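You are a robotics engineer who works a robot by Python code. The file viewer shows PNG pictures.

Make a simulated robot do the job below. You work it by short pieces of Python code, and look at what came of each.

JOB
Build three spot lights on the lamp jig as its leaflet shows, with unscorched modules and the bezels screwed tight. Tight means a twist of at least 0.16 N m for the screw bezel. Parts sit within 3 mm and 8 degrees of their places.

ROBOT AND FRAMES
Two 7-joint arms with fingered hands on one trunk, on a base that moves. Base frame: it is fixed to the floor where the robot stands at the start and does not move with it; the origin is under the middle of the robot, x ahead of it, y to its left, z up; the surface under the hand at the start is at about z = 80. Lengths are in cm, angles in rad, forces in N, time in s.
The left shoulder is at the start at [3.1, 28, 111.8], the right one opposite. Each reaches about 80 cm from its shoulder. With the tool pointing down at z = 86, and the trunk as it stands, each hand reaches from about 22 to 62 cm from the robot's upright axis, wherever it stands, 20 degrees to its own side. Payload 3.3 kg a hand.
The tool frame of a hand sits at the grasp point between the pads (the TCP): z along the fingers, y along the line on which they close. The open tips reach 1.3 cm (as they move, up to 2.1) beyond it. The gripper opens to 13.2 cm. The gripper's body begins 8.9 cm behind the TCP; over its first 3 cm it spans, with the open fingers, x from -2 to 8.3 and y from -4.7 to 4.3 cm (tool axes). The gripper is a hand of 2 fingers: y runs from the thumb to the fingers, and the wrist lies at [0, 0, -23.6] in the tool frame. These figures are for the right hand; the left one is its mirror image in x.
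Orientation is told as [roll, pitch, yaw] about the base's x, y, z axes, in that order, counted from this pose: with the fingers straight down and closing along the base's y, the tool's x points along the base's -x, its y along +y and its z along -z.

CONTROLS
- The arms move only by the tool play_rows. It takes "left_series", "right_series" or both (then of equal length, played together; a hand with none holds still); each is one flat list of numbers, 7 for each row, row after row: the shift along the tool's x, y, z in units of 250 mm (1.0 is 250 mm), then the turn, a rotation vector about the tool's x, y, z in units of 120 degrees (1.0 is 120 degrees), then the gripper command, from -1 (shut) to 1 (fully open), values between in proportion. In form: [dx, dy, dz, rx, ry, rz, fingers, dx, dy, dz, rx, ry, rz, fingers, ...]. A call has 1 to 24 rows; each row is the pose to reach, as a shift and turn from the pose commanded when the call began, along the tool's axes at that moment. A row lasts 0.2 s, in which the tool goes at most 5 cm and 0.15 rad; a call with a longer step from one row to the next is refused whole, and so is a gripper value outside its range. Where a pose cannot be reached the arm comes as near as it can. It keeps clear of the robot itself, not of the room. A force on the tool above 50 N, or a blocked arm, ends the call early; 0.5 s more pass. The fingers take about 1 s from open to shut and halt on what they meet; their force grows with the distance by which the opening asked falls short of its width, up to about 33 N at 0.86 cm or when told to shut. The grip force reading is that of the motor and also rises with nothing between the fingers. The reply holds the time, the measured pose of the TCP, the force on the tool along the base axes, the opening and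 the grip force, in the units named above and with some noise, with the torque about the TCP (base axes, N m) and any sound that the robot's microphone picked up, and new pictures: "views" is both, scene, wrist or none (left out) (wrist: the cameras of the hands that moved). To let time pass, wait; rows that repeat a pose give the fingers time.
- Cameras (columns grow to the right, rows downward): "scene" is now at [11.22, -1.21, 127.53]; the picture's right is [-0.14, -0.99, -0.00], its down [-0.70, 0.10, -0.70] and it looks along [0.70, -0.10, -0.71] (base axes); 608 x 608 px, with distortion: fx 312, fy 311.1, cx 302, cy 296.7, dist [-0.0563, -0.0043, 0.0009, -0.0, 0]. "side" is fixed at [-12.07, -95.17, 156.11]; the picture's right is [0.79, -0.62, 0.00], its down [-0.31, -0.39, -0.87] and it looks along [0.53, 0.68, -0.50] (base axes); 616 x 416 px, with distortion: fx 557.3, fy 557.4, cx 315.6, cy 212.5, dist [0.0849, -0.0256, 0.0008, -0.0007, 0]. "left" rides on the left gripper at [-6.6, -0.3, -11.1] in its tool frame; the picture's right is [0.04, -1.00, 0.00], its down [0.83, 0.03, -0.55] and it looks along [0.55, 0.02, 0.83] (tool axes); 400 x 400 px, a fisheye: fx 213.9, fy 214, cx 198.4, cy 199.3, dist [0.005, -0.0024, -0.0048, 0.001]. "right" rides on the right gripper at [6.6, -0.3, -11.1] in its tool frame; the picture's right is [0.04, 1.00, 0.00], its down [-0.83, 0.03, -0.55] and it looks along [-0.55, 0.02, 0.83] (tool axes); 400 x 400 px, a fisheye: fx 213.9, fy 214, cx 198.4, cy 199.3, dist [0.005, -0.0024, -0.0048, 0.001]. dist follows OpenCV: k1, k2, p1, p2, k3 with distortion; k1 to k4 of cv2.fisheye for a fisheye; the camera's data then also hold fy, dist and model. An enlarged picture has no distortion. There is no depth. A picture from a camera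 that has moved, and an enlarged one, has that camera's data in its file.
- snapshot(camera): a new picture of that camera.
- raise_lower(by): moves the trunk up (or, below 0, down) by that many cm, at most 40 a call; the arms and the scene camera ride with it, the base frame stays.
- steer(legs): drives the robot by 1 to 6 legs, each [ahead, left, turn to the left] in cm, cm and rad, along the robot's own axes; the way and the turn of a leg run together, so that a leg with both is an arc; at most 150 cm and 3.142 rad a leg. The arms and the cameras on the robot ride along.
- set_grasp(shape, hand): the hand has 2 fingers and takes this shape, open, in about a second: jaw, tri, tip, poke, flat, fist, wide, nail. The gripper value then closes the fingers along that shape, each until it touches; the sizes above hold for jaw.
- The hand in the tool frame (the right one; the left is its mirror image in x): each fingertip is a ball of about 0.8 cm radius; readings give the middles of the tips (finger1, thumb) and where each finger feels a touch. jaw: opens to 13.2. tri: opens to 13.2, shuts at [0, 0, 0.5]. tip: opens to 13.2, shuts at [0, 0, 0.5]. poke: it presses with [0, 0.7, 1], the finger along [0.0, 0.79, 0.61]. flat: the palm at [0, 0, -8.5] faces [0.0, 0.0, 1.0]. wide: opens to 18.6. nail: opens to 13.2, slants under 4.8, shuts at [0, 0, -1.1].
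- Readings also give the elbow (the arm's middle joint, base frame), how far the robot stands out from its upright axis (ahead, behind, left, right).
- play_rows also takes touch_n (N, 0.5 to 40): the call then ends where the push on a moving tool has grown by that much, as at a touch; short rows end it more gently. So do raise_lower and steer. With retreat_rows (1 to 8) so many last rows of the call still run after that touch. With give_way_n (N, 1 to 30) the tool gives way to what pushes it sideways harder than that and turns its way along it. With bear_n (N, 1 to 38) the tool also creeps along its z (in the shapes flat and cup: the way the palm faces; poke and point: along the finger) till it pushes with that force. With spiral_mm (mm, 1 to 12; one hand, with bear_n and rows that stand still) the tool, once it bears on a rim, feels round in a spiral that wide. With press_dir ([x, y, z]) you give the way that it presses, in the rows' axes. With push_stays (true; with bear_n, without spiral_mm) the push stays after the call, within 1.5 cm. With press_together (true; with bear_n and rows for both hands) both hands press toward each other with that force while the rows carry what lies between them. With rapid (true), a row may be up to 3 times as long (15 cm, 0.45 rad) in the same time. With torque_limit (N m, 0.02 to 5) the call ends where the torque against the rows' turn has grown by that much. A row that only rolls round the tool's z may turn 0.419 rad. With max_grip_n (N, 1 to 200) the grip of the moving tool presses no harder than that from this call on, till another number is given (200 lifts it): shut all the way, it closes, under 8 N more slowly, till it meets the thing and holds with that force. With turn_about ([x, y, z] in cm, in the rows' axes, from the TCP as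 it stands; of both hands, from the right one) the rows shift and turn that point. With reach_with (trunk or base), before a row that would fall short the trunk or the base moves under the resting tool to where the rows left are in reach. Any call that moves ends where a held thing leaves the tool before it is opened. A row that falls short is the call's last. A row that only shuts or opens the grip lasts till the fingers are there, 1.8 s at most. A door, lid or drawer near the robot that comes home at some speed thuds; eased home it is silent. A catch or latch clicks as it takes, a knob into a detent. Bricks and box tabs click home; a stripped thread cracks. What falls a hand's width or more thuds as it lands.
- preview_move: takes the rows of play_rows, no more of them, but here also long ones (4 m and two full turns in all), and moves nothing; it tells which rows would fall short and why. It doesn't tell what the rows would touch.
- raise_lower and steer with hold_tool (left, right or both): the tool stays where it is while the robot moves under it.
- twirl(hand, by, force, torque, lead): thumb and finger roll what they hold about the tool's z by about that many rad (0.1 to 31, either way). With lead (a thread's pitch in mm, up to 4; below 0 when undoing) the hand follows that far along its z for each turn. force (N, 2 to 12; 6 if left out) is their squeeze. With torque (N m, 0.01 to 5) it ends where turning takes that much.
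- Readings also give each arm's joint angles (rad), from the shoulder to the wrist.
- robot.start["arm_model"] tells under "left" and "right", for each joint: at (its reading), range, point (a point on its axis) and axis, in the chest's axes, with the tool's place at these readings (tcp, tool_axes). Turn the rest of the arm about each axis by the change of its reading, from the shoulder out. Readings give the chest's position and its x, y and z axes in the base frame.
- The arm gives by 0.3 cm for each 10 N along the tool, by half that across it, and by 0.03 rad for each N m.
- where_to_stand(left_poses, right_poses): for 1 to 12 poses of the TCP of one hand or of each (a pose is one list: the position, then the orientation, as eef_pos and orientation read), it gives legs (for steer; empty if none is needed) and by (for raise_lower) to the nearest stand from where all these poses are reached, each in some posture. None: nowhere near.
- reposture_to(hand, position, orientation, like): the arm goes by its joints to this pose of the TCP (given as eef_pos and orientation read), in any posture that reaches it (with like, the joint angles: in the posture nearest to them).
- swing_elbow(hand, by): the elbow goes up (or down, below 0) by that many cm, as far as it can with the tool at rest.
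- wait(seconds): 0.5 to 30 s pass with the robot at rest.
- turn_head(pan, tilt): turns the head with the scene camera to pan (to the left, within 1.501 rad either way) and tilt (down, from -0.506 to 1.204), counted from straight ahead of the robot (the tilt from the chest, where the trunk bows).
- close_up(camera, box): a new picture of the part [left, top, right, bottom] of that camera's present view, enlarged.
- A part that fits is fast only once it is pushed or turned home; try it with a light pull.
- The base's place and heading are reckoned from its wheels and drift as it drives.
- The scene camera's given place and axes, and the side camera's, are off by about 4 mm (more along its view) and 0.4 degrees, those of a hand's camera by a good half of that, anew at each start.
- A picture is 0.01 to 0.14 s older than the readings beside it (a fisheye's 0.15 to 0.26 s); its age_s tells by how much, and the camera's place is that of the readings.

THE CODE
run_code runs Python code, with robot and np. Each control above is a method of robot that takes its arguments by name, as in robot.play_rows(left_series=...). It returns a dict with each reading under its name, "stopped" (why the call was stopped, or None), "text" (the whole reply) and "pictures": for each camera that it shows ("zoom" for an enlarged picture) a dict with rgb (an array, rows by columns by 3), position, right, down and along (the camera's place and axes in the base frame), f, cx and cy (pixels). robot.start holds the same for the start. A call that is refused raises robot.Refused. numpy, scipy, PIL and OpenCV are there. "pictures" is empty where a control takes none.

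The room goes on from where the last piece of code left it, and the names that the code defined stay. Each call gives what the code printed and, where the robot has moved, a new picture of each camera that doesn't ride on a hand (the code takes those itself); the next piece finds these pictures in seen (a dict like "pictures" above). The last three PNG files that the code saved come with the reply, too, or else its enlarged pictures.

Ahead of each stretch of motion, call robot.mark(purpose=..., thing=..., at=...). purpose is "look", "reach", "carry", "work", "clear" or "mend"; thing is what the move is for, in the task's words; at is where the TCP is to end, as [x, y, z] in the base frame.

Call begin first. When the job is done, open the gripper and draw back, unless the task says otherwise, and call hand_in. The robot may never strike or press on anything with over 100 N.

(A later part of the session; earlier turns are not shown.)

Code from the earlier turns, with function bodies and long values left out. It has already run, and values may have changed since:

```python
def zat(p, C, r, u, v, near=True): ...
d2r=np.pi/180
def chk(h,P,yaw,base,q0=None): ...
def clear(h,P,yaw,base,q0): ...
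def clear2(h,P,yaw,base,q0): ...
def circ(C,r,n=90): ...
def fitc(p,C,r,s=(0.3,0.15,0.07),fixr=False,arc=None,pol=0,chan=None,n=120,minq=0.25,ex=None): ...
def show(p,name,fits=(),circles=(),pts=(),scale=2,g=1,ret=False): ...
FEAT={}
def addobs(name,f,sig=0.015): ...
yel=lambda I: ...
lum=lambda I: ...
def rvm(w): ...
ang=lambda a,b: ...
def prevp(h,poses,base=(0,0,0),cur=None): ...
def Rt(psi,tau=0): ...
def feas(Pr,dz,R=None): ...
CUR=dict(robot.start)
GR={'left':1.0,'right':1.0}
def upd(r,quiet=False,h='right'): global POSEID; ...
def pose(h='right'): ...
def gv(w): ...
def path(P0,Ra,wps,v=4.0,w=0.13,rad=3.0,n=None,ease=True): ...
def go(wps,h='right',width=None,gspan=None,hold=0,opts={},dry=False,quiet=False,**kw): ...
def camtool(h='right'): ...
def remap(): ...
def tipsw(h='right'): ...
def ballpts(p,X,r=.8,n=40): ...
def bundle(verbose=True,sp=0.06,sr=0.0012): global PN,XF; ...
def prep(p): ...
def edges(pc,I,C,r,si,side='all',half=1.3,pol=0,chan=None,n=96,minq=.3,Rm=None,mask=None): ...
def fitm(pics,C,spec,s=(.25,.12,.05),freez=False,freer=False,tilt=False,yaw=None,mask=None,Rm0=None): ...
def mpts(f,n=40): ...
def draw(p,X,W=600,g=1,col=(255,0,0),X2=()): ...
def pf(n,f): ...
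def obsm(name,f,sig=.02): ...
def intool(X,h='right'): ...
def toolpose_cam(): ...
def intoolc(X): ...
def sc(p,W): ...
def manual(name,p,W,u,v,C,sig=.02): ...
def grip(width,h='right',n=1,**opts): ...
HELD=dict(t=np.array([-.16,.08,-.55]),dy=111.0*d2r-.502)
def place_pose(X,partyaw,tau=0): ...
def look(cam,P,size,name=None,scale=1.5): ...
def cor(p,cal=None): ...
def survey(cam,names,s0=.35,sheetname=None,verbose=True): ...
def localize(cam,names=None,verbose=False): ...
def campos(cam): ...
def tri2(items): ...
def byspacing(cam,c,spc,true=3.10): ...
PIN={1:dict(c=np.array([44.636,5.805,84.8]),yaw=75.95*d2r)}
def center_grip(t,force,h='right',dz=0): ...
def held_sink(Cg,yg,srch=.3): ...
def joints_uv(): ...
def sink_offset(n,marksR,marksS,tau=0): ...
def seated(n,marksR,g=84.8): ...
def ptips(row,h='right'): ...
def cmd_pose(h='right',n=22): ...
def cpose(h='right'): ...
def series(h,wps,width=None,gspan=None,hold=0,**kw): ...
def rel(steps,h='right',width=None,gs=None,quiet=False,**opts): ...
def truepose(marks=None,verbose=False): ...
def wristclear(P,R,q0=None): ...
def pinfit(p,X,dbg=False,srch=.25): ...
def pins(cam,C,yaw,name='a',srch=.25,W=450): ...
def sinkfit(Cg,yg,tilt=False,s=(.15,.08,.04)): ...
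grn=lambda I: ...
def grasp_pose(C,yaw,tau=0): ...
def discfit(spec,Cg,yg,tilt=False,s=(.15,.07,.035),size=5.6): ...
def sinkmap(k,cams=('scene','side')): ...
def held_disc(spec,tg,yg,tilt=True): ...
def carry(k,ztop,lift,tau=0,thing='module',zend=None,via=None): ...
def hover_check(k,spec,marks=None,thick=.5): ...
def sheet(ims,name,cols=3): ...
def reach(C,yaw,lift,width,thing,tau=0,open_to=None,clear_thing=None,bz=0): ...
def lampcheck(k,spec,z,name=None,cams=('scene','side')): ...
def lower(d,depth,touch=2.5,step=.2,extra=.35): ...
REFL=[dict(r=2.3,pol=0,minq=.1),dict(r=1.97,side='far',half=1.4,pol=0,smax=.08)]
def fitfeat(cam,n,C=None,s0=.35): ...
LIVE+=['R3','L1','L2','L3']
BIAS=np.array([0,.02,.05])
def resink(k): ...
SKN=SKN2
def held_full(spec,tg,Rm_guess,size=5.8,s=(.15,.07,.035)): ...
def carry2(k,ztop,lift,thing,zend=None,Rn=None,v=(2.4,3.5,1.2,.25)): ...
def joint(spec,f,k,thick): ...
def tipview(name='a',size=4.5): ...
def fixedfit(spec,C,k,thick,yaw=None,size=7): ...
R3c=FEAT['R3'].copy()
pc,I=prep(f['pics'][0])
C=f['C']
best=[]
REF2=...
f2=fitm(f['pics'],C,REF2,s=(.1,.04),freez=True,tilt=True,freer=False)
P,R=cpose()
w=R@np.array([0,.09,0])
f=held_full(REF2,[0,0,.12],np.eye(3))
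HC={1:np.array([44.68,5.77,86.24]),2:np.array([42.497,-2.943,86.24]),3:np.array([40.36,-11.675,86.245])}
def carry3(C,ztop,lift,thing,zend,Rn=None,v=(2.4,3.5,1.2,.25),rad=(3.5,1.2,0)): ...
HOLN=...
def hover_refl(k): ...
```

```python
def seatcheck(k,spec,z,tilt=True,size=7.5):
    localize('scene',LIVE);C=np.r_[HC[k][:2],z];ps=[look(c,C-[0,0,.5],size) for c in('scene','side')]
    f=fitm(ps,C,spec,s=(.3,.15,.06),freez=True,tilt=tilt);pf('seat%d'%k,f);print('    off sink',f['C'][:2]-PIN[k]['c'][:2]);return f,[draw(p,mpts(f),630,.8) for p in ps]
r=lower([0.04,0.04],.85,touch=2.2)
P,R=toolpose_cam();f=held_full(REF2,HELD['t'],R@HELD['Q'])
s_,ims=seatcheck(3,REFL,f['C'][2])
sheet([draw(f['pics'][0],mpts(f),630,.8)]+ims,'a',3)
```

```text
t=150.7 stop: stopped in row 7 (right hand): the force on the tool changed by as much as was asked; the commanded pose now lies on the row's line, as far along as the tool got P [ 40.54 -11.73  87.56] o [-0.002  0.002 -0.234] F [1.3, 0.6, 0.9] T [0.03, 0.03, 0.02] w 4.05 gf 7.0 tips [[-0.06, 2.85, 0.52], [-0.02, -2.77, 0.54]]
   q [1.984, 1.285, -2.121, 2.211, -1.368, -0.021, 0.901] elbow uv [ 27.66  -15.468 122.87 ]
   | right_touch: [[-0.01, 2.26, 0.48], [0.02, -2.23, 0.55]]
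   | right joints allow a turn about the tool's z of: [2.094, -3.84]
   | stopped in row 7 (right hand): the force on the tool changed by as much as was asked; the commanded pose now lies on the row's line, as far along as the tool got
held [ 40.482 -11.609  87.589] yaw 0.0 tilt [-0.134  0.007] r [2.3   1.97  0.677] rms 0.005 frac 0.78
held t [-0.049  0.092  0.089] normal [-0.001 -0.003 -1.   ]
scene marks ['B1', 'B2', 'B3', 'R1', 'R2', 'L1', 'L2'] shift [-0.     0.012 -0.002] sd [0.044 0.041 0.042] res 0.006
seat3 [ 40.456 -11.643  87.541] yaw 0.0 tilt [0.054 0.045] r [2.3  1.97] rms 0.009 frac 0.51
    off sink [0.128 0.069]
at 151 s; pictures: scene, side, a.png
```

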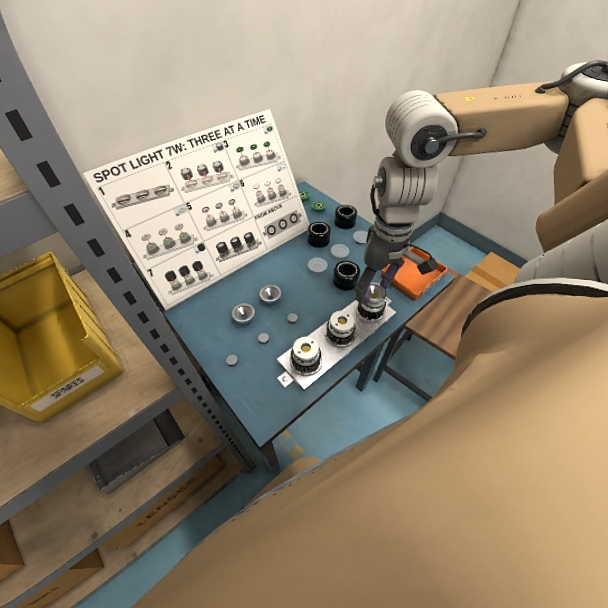

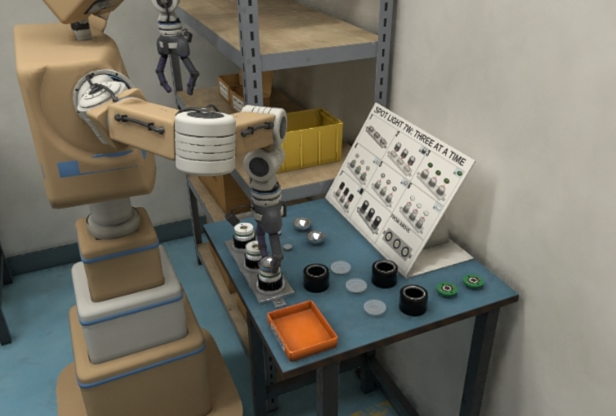

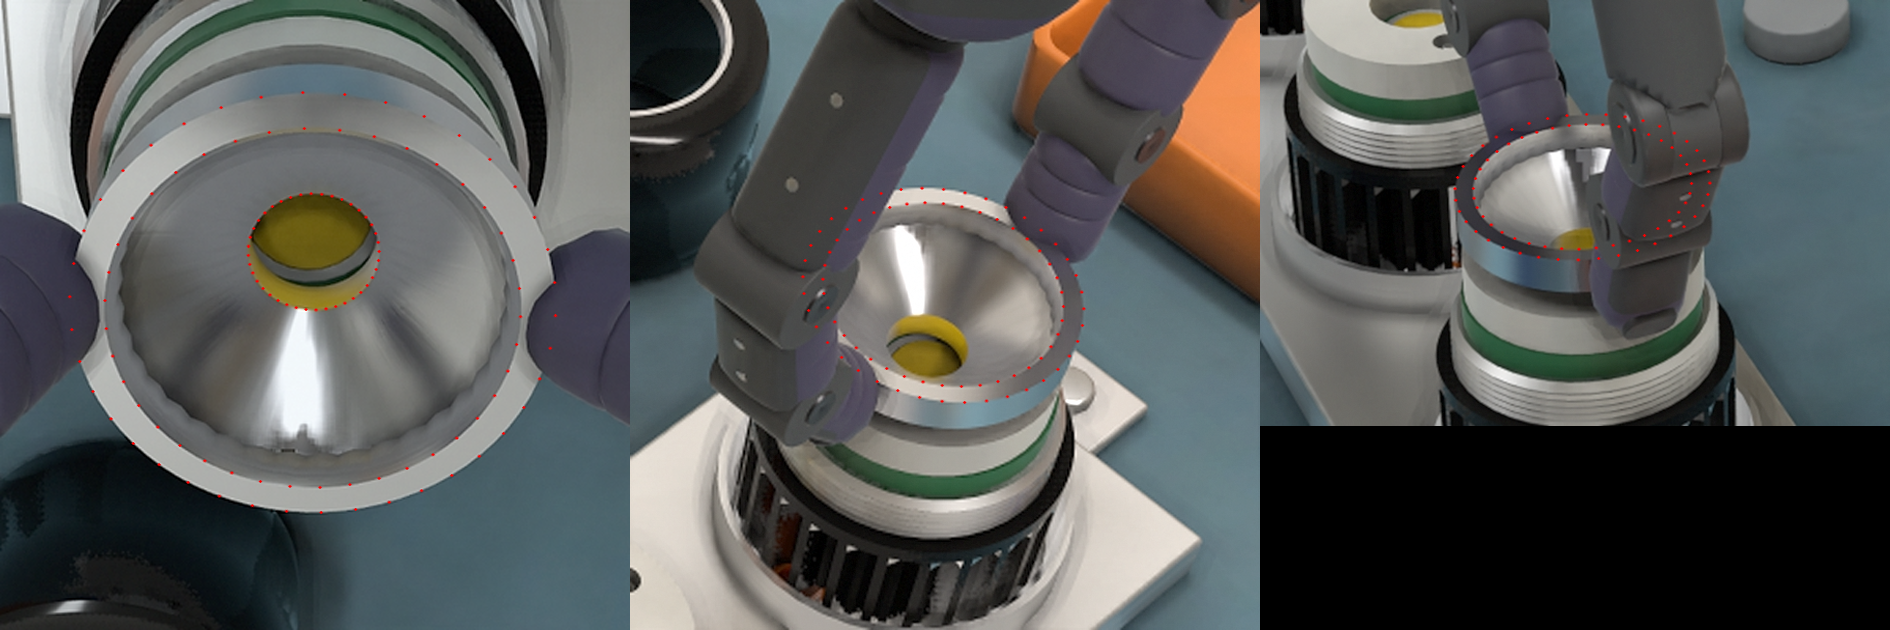

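```python
r=rel([[-.06,-.03,.03],[-.12,-.06,0],[-.12,-.06,-.12],[-.12,-.06,-.25]],touch_n=2.2)
P,R=toolpose_cam();f=held_full(REF2,HELD['t'],R@HELD['Q'])
s_,ims=seatcheck(3,REFL,f['C'][2])
sheet([draw(f['pics'][0],mpts(f),630,.8)]+ims,'a',3)
```

```text
cmd [ 40.336 -11.736  87.578] [-0.002 -0.001 -0.233] minus planned [ 0.011 -0.012  0.234] [-0.002 -0.002  0.001] | read-cmd [ 0.204  0.006 -0.018] fit 0.057
t=152.0 stop: stopped in row 4 (right hand): the force on the tool changed by as much as was asked; the commanded pose now lies on the row's line, as far along as the tool got P [ 40.13 -11.93  87.7 ] o [-0.003  0.002 -0.234] F [0.0, -0.3, 1.5] T [-0.03, -0.03, -0.02] w 4.05 gf 7.1 tips [[-0.06, 2.85, 0.52], [-0.02, -2.77, 0.54]]
   q [1.984, 1.293, -2.119, 2.215, -1.374, -0.023, 0.897] elbow uv [ 27.711 -15.466 122.83 ]
   | right_touch: [[-0.02, 2.31, 0.58], [0.0, -2.25, 0.52]]
   | right joints allow a turn about the tool's z of: [2.094, -3.84]
   | stopped in row 4 (right hand): the force on the tool changed by as much as was asked; the commanded pose now lies on the row's line, as far along as the tool got
held [ 40.306 -11.767  87.569] yaw 0.0 tilt [-0.156  0.031] r [2.3   1.97  0.677] rms 0.005 frac 0.79
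held t [-0.046  0.099  0.08 ] normal [-0.001 -0.001 -1.   ]
scene marks ['B1', 'B2', 'B3', 'R1', 'R2', 'L1', 'L2'] shift [ 0.002  0.013 -0.004] sd [0.044 0.041 0.042] res 0.006
seat3 [ 40.306 -11.748  87.543] yaw 0.0 tilt [ 0.053 -0.013] r [2.3  1.97] rms 0.008 frac 0.50
    off sink [-0.022 -0.036]
at 152 s; pictures: scene, side, a.png
```

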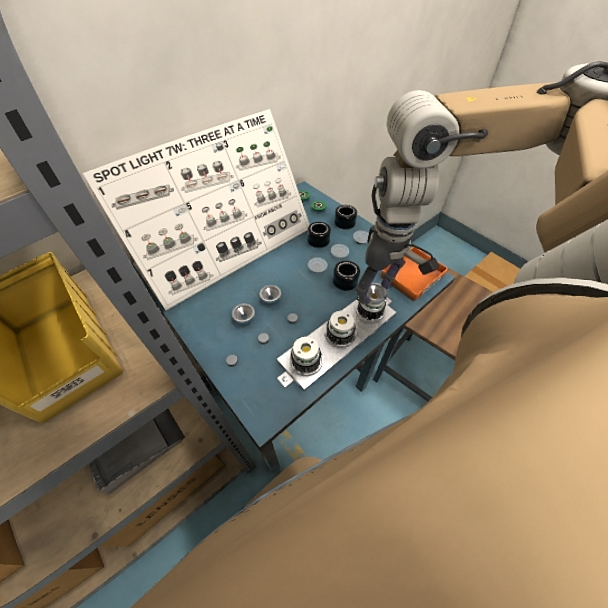

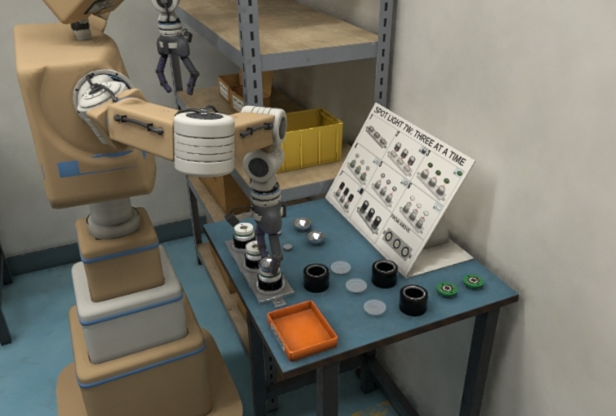

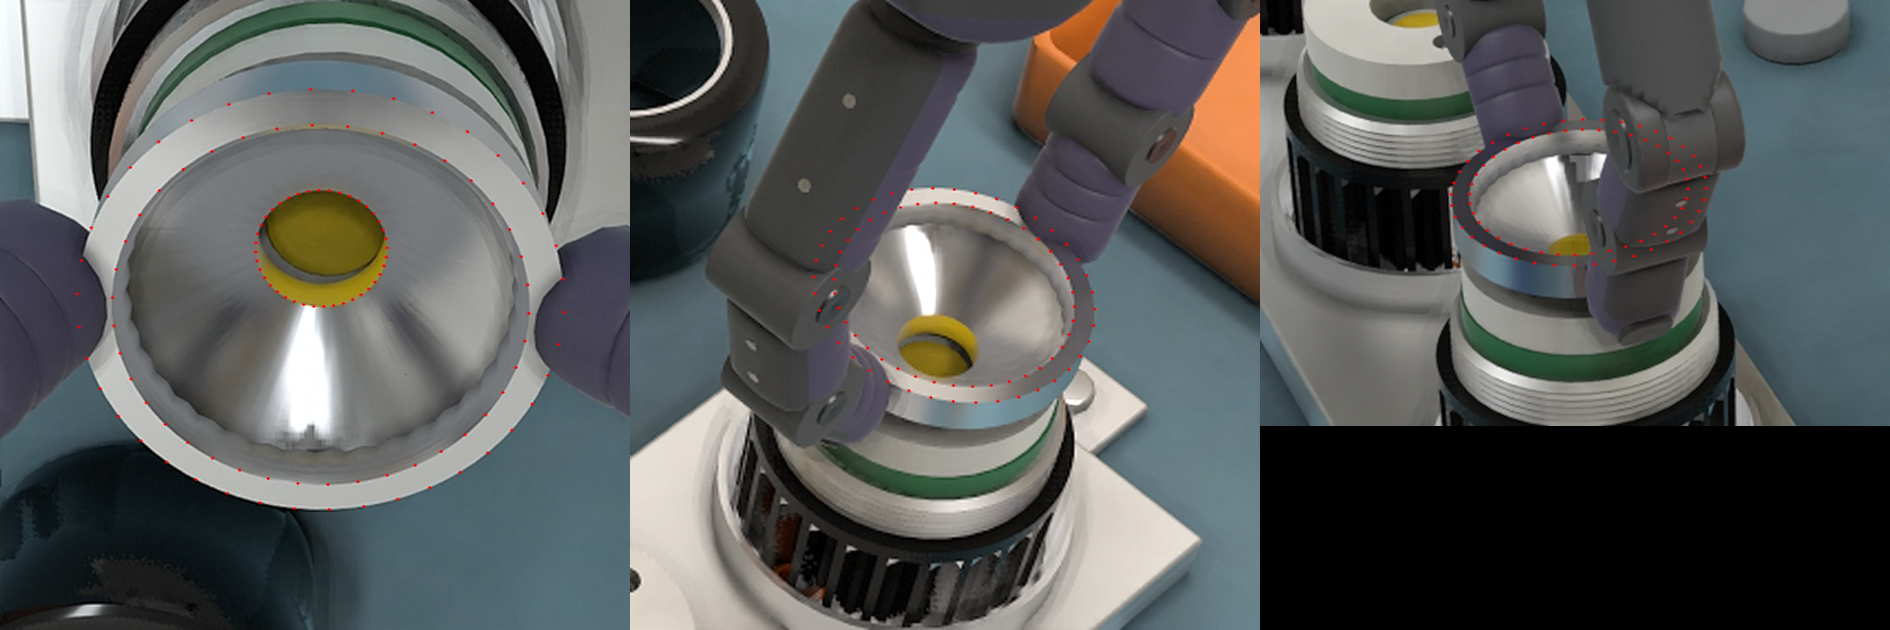

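```python
def at_part(C,spec,name='a',size=14):
    tp=truepose(LIVE);Ptr,Rtr=tp if tp is not None else toolpose_cam()
    f=discfit(spec,C,None);t=Rtr.T@(f['C']-Ptr);Pc,Rc=cpose()
    print('in tool',t,'| by cmd',Rc.T@(C-Pc-BIAS))
    tw=np.array(CUR['right_fingertips'])@Rtr.T+Ptr
    return t,[draw(f['pics'][0],mpts(f),630,.8),draw(look('side',C,size),mpts(f),630,X2=tw),draw(look('scene',C,size),mpts(f),630,X2=tw)]
C=FEAT['R2'].copy()
reach(C-[0,0,.3],25*d2r,90.0,5.7,'reflector',open_to=5.6,clear_thing='reflector')
t,ims=at_part(C,REF2)
s_,im2=seatcheck(3,REFL,87.54)
sheet(ims+im2,'a',3)
```

```text
cmd [ 40.218 -11.791  87.618] [-0.001  0.001 -0.235] minus planned [0.002 0.006 0.29 ] [ 0.002  0.002 -0.001] | read-cmd [-0.088 -0.139  0.082] fit 0.059
t=153.0 stop: None P [ 40.11 -11.9   87.65] o [-0.002  0.002 -0.234] F [0.0, -0.2, -0.4] T [0.01, 0.0, 0.01] w 5.55 gf 0.1 tips [[0.03, 3.59, 0.52], [-0.03, -3.64, 0.5]]
   q [1.983, 1.293, -2.119, 2.217, -1.372, -0.024, 0.897] elbow uv [ 27.446 -15.56  122.51 ]
   | left_mean force: [-0.23, -0.06, -0.18]
   | right_mean force: [0.2, -0.32, 0.72]
   | right joints allow a turn about the tool's z of: [2.094, -3.84]
   cmd [ 40.207 -11.788  87.575] [-0.002  0.001 -0.234] minus planned [-0.01   0.008  0.247] [ 0.001  0.002 -0.001] | read-cmd [-0.097 -0.112  0.075] fit 0.059
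t=156.1 stop: None P [59.95 -2.63 82.33] o [0.    0.003 0.436] F [-0.5, 0.3, 0.3] T [-0.04, 0.02, -0.02] w 5.65 gf 0.0 tips [[0.03, 3.59, 0.52], [-0.03, -3.64, 0.5]]
   q [1.73, 0.49, -2.143, 1.442, -1.079, 0.178, 0.298] elbow uv [ 43.957   0.218 121.69 ]
   | right joints allow a turn about the tool's z of: [2.793, -3.491]
right marks ['R2'] shift [-0.014  0.007 -0.005] sd [0.018 0.02  0.15 ] res 0.000
   cmd [60.06  -2.7   82.271] [ 0.    -0.001  0.435] minus planned [ 0.028 -0.024  0.073] [ 0.001 -0.001 -0.001] | read-cmd [-0.11   0.07   0.059] fit 0.062
   true [60.09  -2.611 82.293] true-cmd [0.03  0.089 0.021] rot [-0.002 -0.001  0.003]
disc [60.021 -2.659 82.075] yaw 0.0 tilt [0. 0.] r [2.3   1.97  0.677] rms 0.004 frac 0.90
in tool [ 0.082 -0.014  0.218] | by cmd [0.016 0.033 0.273]
scene marks ['B1', 'B2', 'B3', 'R1', 'L1', 'L2', 'L3'] shift [-0.001  0.011  0.004] sd [0.044 0.041 0.044] res 0.006
seat3 [ 40.285 -11.708  87.541] yaw 0.0 tilt [ 0.014 -0.013] r [2.3  1.97] rms 0.008 frac 0.92
    off sink [-0.043  0.004]
at 156 s; pictures: scene, side, a.png
```

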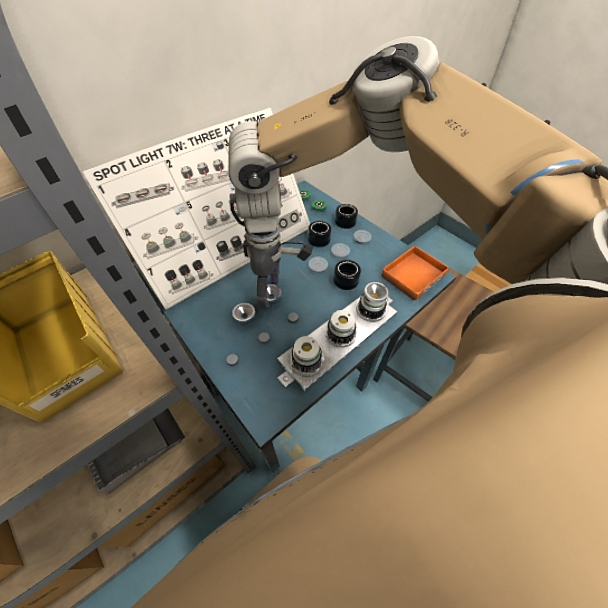

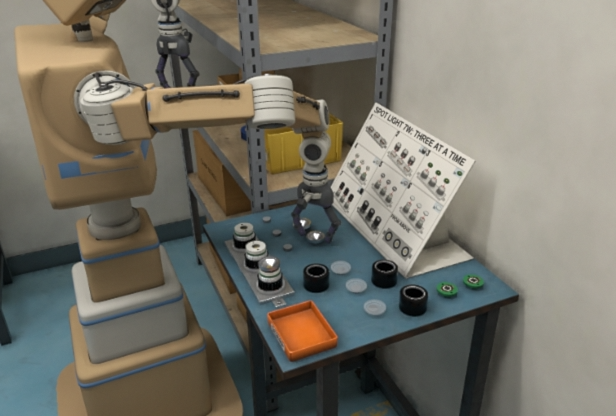

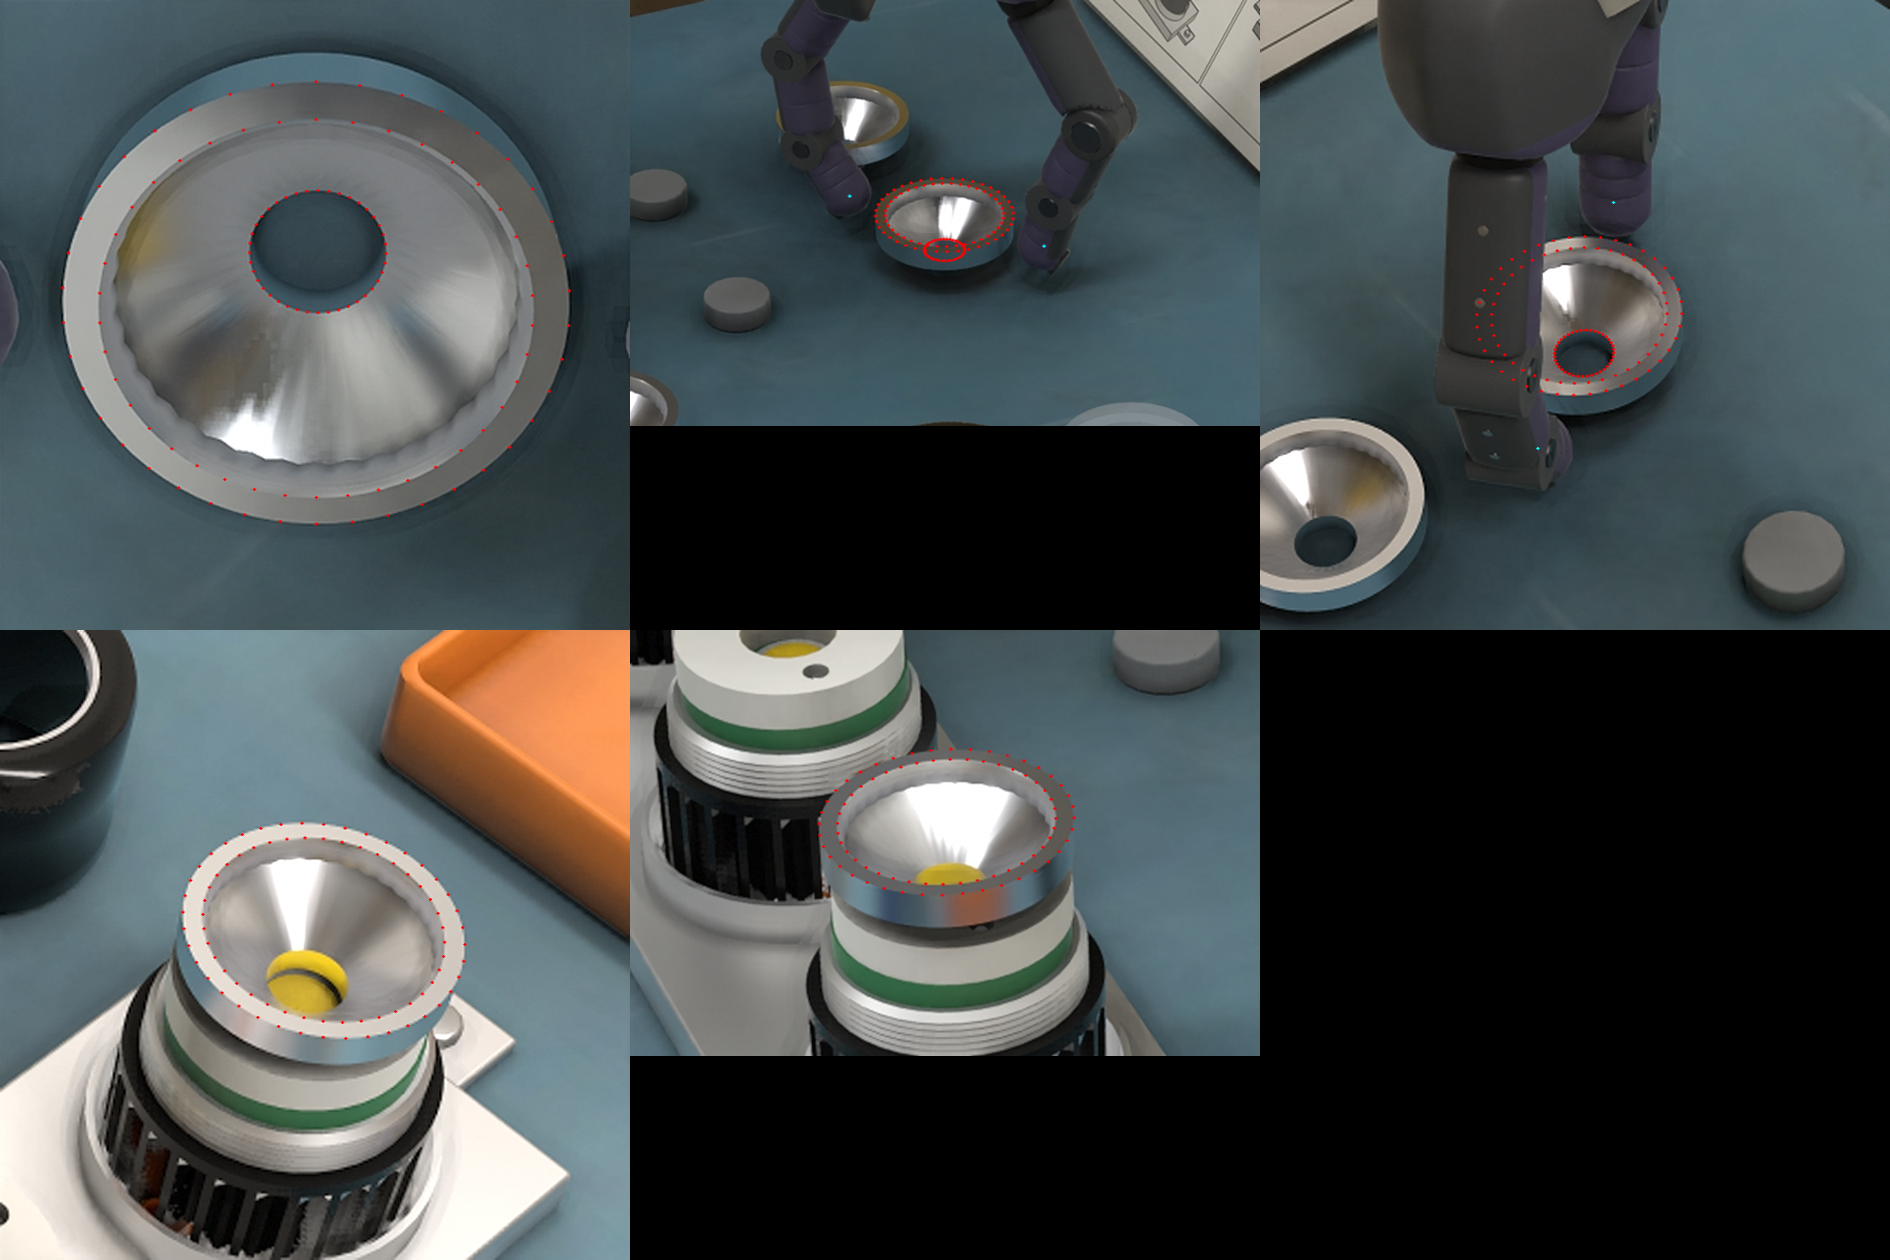

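```python
grip(0,max_grip_n=7);LIVE.remove('R2')
f=held_full(REF2,t,np.eye(3))
assert CUR['right_grasp_force']>4 and np.degrees(np.linalg.norm(f['tilt']))<2
r=carry3(HC[2],88.45,90.0,'reflector',87.65)
out=hover_refl(2)
```

```text
t=157.5 stop: None P [59.94 -2.63 82.34] o [0.    0.003 0.436] F [-0.4, 0.0, -0.1] T [-0.03, 0.02, 0.02] w 4.06 gf 7.0 tips [[0.0, 2.91, 0.44], [0.03, -2.78, 0.46]]
   q [1.73, 0.49, -2.143, 1.443, -1.079, 0.176, 0.298] elbow uv [ 43.957   0.218 121.69 ]
   | left_mean force: [-0.03, 0.08, 0.04]
   | right_mean force: [-0.23, -0.15, -0.03]
   | right_touch: [[-0.16, 2.45, 0.52], [0.07, -2.21, 0.48]]
   | right joints allow a turn about the tool's z of: [2.793, -3.491]
held [59.999 -2.515 82.183] yaw 0.0 tilt [-0.245 -0.367] r [2.3   1.97  0.677] rms 0.004 frac 0.86
held t [0.044 0.136 0.126] normal [ 0.002  0.005 -1.   ]
   cmd [60.045 -2.707 82.234] [-0.001  0.001  0.436] minus planned [ 0.013 -0.031  0.036] [-0.002  0.    -0.   ] | read-cmd [-0.105  0.077  0.106] fit 0.060
t=160.4 stop: None P [42.55 -3.05 88.45] o [0.    0.003 0.436] F [-0.5, 0.0, 0.0] T [-0.01, 0.02, 0.0] w 4.07 gf 7.3 tips [[0.0, 2.91, 0.44], [0.03, -2.78, 0.46]]
   q [1.995, 0.965, -2.135, 2.374, -1.255, -0.007, 0.679] elbow uv [ 34.802 -10.754 125.76 ]
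   | right_touch: [[-0.1, 2.25, 0.49], [0.06, -2.22, 0.52]]
   | right joints allow a turn about the tool's z of: [2.269, -3.665]
right marks ['B1', 'R1'] shift [-0.053  0.135 -0.108] sd [0.026 0.022 0.024] res 0.008
   cmd [42.591 -3.059 88.509] [-0.001  0.     0.436] minus planned [-0.003  0.009 -0.017] [ 0.001 -0.     0.   ] | read-cmd [-0.041  0.009 -0.059] fit 0.058
   true [42.54  -2.999 88.606] true-cmd [-0.051  0.06   0.097] rot [-0.001 -0.001  0.   ]
disc [42.454 -2.905 88.466] yaw 0.0 tilt [-0.093 -0.093] r [2.3   1.97  0.677] rms 0.005 frac 0.76
holder [42.494 -2.92  86.24 ] yaw 0.0 tilt [0. 0.] r [2.199 2.199] rms 0.003 frac 0.84
sink [42.498 -2.937 84.949] yaw 0.0 tilt [0. 0.] r [2.42  2.735] rms 0.006 frac 0.98
in tool [0.039 0.122 0.14 ] | map-part [ 0.04  -0.035] seen-part [ 0.037 -0.012] gap 0.33
scene marks ['B2', 'R1'] shift [-0.011  0.015  0.007] sd [0.049 0.046 0.06 ] res 0.001
fixed [42.522 -2.972 88.398] yaw 0.0 tilt [-0.093 -0.093] r [2.3  1.97] rms 0.008 frac 0.62
fixed holder [42.482 -2.954 86.24 ] yaw 0.0 tilt [0. 0.] r [2.199 2.199] rms 0.011 frac 0.71
fixed: map-part [-0.028  0.032] seen-part [-0.042  0.021] gap 0.26
at 160 s; pictures: scene, side, a.png
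```

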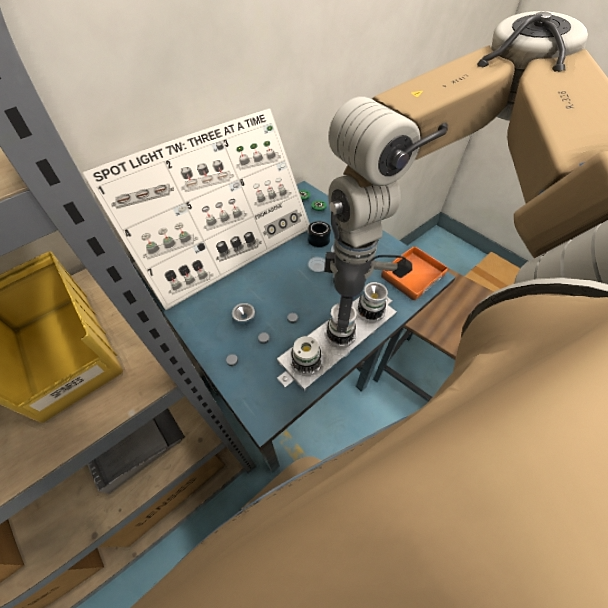

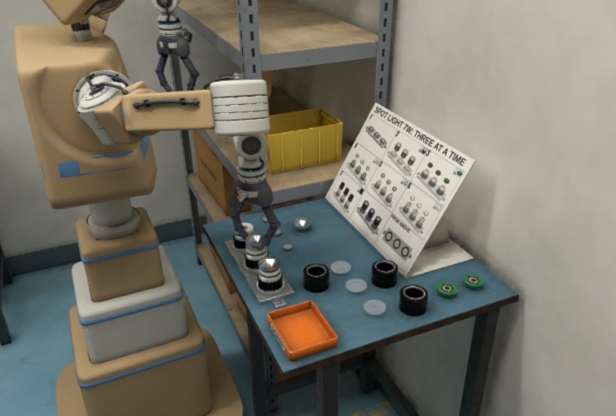

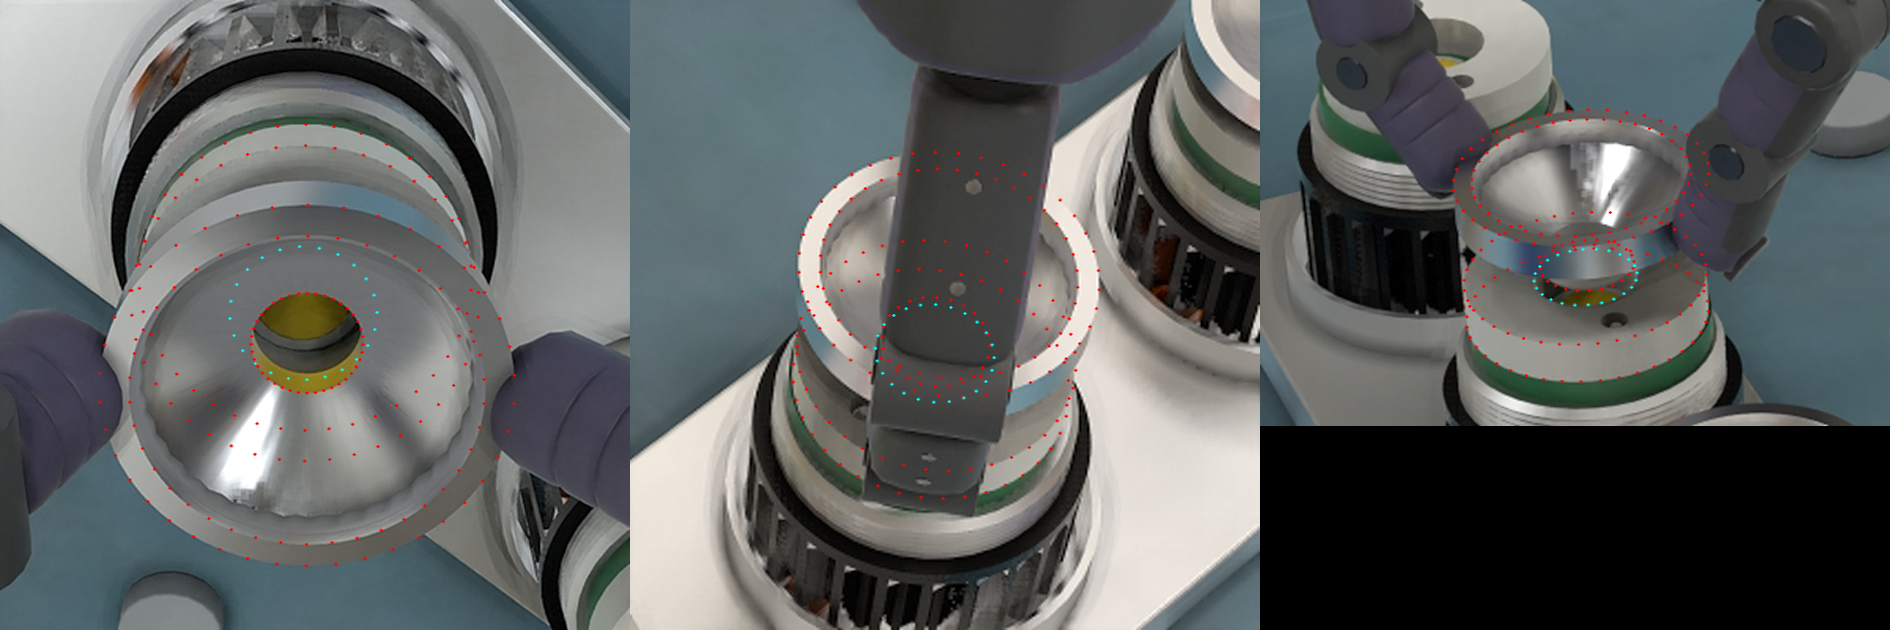

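```python
r=lower([-0.045,0.015],.86,touch=2.2)
P,R=toolpose_cam();f=held_full(REF2,HELD['t'],R@HELD['Q'])
s_,ims=seatcheck(2,REFL,87.55)
sheet([draw(f['pics'][0],mpts(f),630,.8)]+ims,'a',3)
```

```text
t=162.6 stop: stopped in row 7 (right hand): the force on the tool changed by as much as was asked; the commanded pose now lies on the row's line, as far along as the tool got P [42.63 -2.91 87.71] o [0.    0.003 0.436] F [0.1, 0.0, 1.5] T [0.02, -0.02, -0.03] w 4.1 gf 6.7 tips [[0.0, 2.91, 0.44], [0.03, -2.78, 0.46]]
   q [1.962, 0.96, -2.14, 2.361, -1.241, -0.038, 0.67] elbow uv [ 35.498 -10.567 125.02 ]
   | right_touch: [[-0.13, 2.32, 0.53], [0.08, -2.22, 0.54]]
   | right joints allow a turn about the tool's z of: [2.269, -3.665]
   | stopped in row 7 (right hand): the force on the tool changed by as much as was asked; the commanded pose now lies on the row's line, as far along as the tool got
held [42.551 -2.891 87.622] yaw 0.0 tilt [0.043 0.219] r [2.3   1.97  0.677] rms 0.006 frac 0.80
held t [0.036 0.122 0.079] normal [-0.003 -0.003 -1.   ]
scene marks ['B2', 'R1'] shift [-0.009  0.014  0.006] sd [0.049 0.046 0.06 ] res 0.001
seat2 [42.53  -2.912 87.538] yaw 0.0 tilt [ 0.049 -0.019] r [2.3  1.97] rms 0.007 frac 0.54
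    off sink [0.029 0.04 ]
at 163 s; pictures: scene, side, a.png
```

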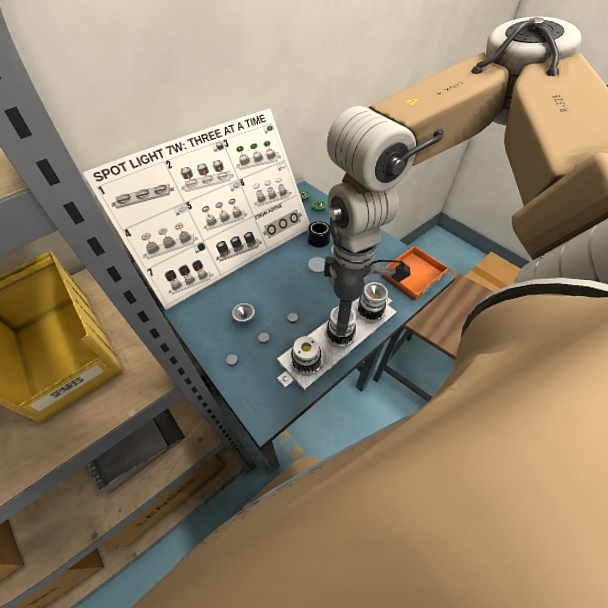

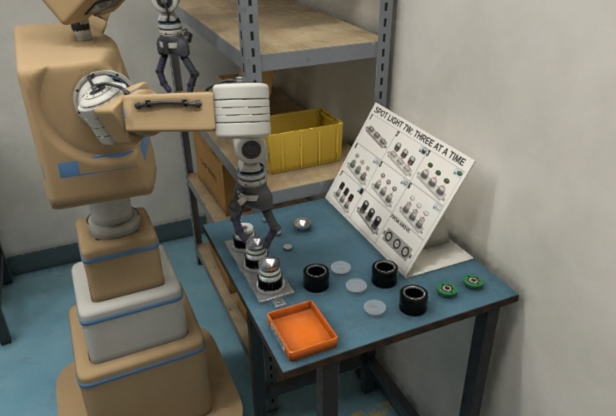

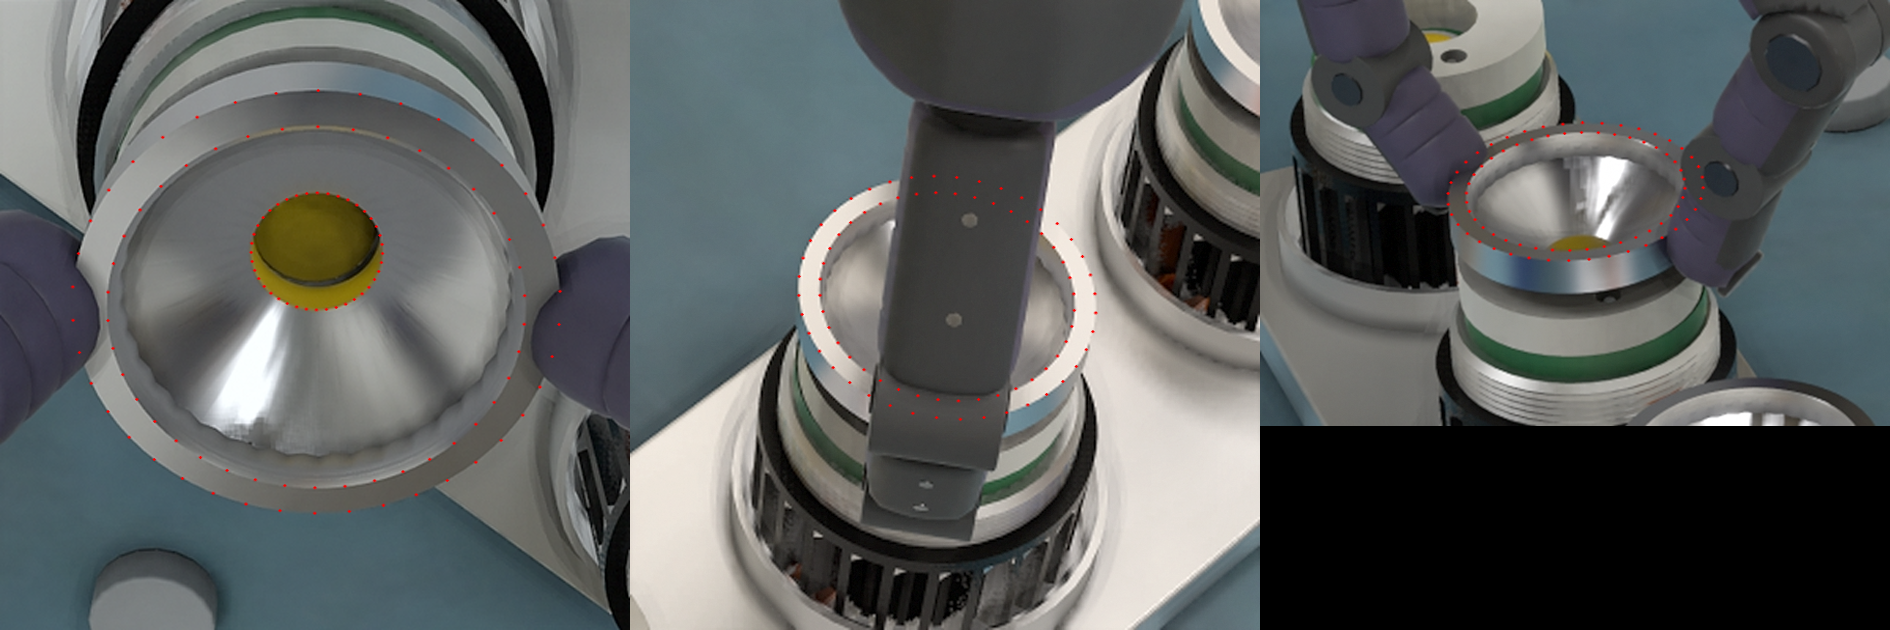

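```python
C=FEAT['R1'].copy()
Pg,Rg=grasp_pose(C-[0,0,.3],25*d2r);print(wristclear(Pg,Rg)[0],wristclear(Pg+[0,0,8],Rg)[0])
reach(C-[0,0,.3],25*d2r,90.0,5.7,'reflector',open_to=5.6,clear_thing='reflector')
t,ims=at_part(C,REF2)
s_,im2=seatcheck(2,REFL,87.54)
sheet(ims+im2,'a',3)
```

```text
e0.0 J5 [ 57.2  19.4 112.8] vmax 25.5 J6 vmax 24.9 e0.0 J5 [ 56.5  19.6 120.5] vmax 25.6 J6 vmax 24.8
   cmd [42.568 -3.051 87.566] [ 0.001 -0.002  0.436] minus planned [ 0.022 -0.007  0.257] [ 0.003 -0.001  0.   ] | read-cmd [0.062 0.141 0.144] fit 0.058
t=163.5 stop: None P [42.63 -2.93 87.69] o [0.    0.003 0.436] F [-0.7, 0.3, 0.6] T [-0.01, -0.02, 0.02] w 5.59 gf 0.1 tips [[-0.04, 3.65, 0.59], [0.0, -3.73, 0.49]]
   q [1.96, 0.96, -2.14, 2.361, -1.241, -0.04, 0.67] elbow uv [ 35.498 -10.567 125.02 ]
   | left_mean force: [-0.01, 0.12, -0.07]
   | right_mean force: [-0.16, 0.08, 0.78]
   | right joints allow a turn about the tool's z of: [2.269, -3.665]
   cmd [42.545 -3.059 87.574] [ 0.    -0.001  0.438] minus planned [-0.001 -0.015  0.264] [ 0.001 -0.     0.001] | read-cmd [0.085 0.129 0.116] fit 0.060
t=167.4 stop: None P [61.35  4.57 82.21] o [-0.002  0.003  0.436] F [0.0, -0.3, -0.1] T [0.01, 0.02, 0.02] w 5.59 gf 0.1 tips [[-0.04, 3.65, 0.59], [0.0, -3.73, 0.49]]
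   q [1.705, 0.318, -2.094, 1.426, -1.101, 0.169, 0.457] elbow uv [ 45.631   5.49  121.38 ]
   | right joints allow a turn about the tool's z of: [2.618, -3.665]
right marks ['R1'] shift [-0.088  0.074 -0.027] sd [0.018 0.019 0.15 ] res 0.001
   cmd [61.311  4.636 82.199] [0.001 0.001 0.436] minus planned [ 0.013 -0.02   0.   ] [ 0.001  0.001 -0.001] | read-cmd [ 0.039 -0.066  0.011] fit 0.054
   true [61.349  4.689 82.173] true-cmd [ 0.038  0.054 -0.025] rot [-0.001 -0.002  0.003]
disc [61.308  4.682 82.034] yaw 0.0 tilt [0. 0.] r [2.3   1.97  0.677] rms 0.004 frac 0.91
in tool [0.041 0.011 0.14 ] | by cmd [0.003 0.023 0.2  ]
scene marks ['B1', 'B2', 'B3', 'L1', 'L2', 'L3'] shift [-0.002  0.018  0.007] sd [0.046 0.044 0.075] res 0.004
seat2 [42.537 -2.92  87.536] yaw 0.0 tilt [-0.034 -0.022] r [2.3  1.97] rms 0.008 frac 0.88
    off sink [0.036 0.032]
at 167 s; pictures: scene, side, a.png
```

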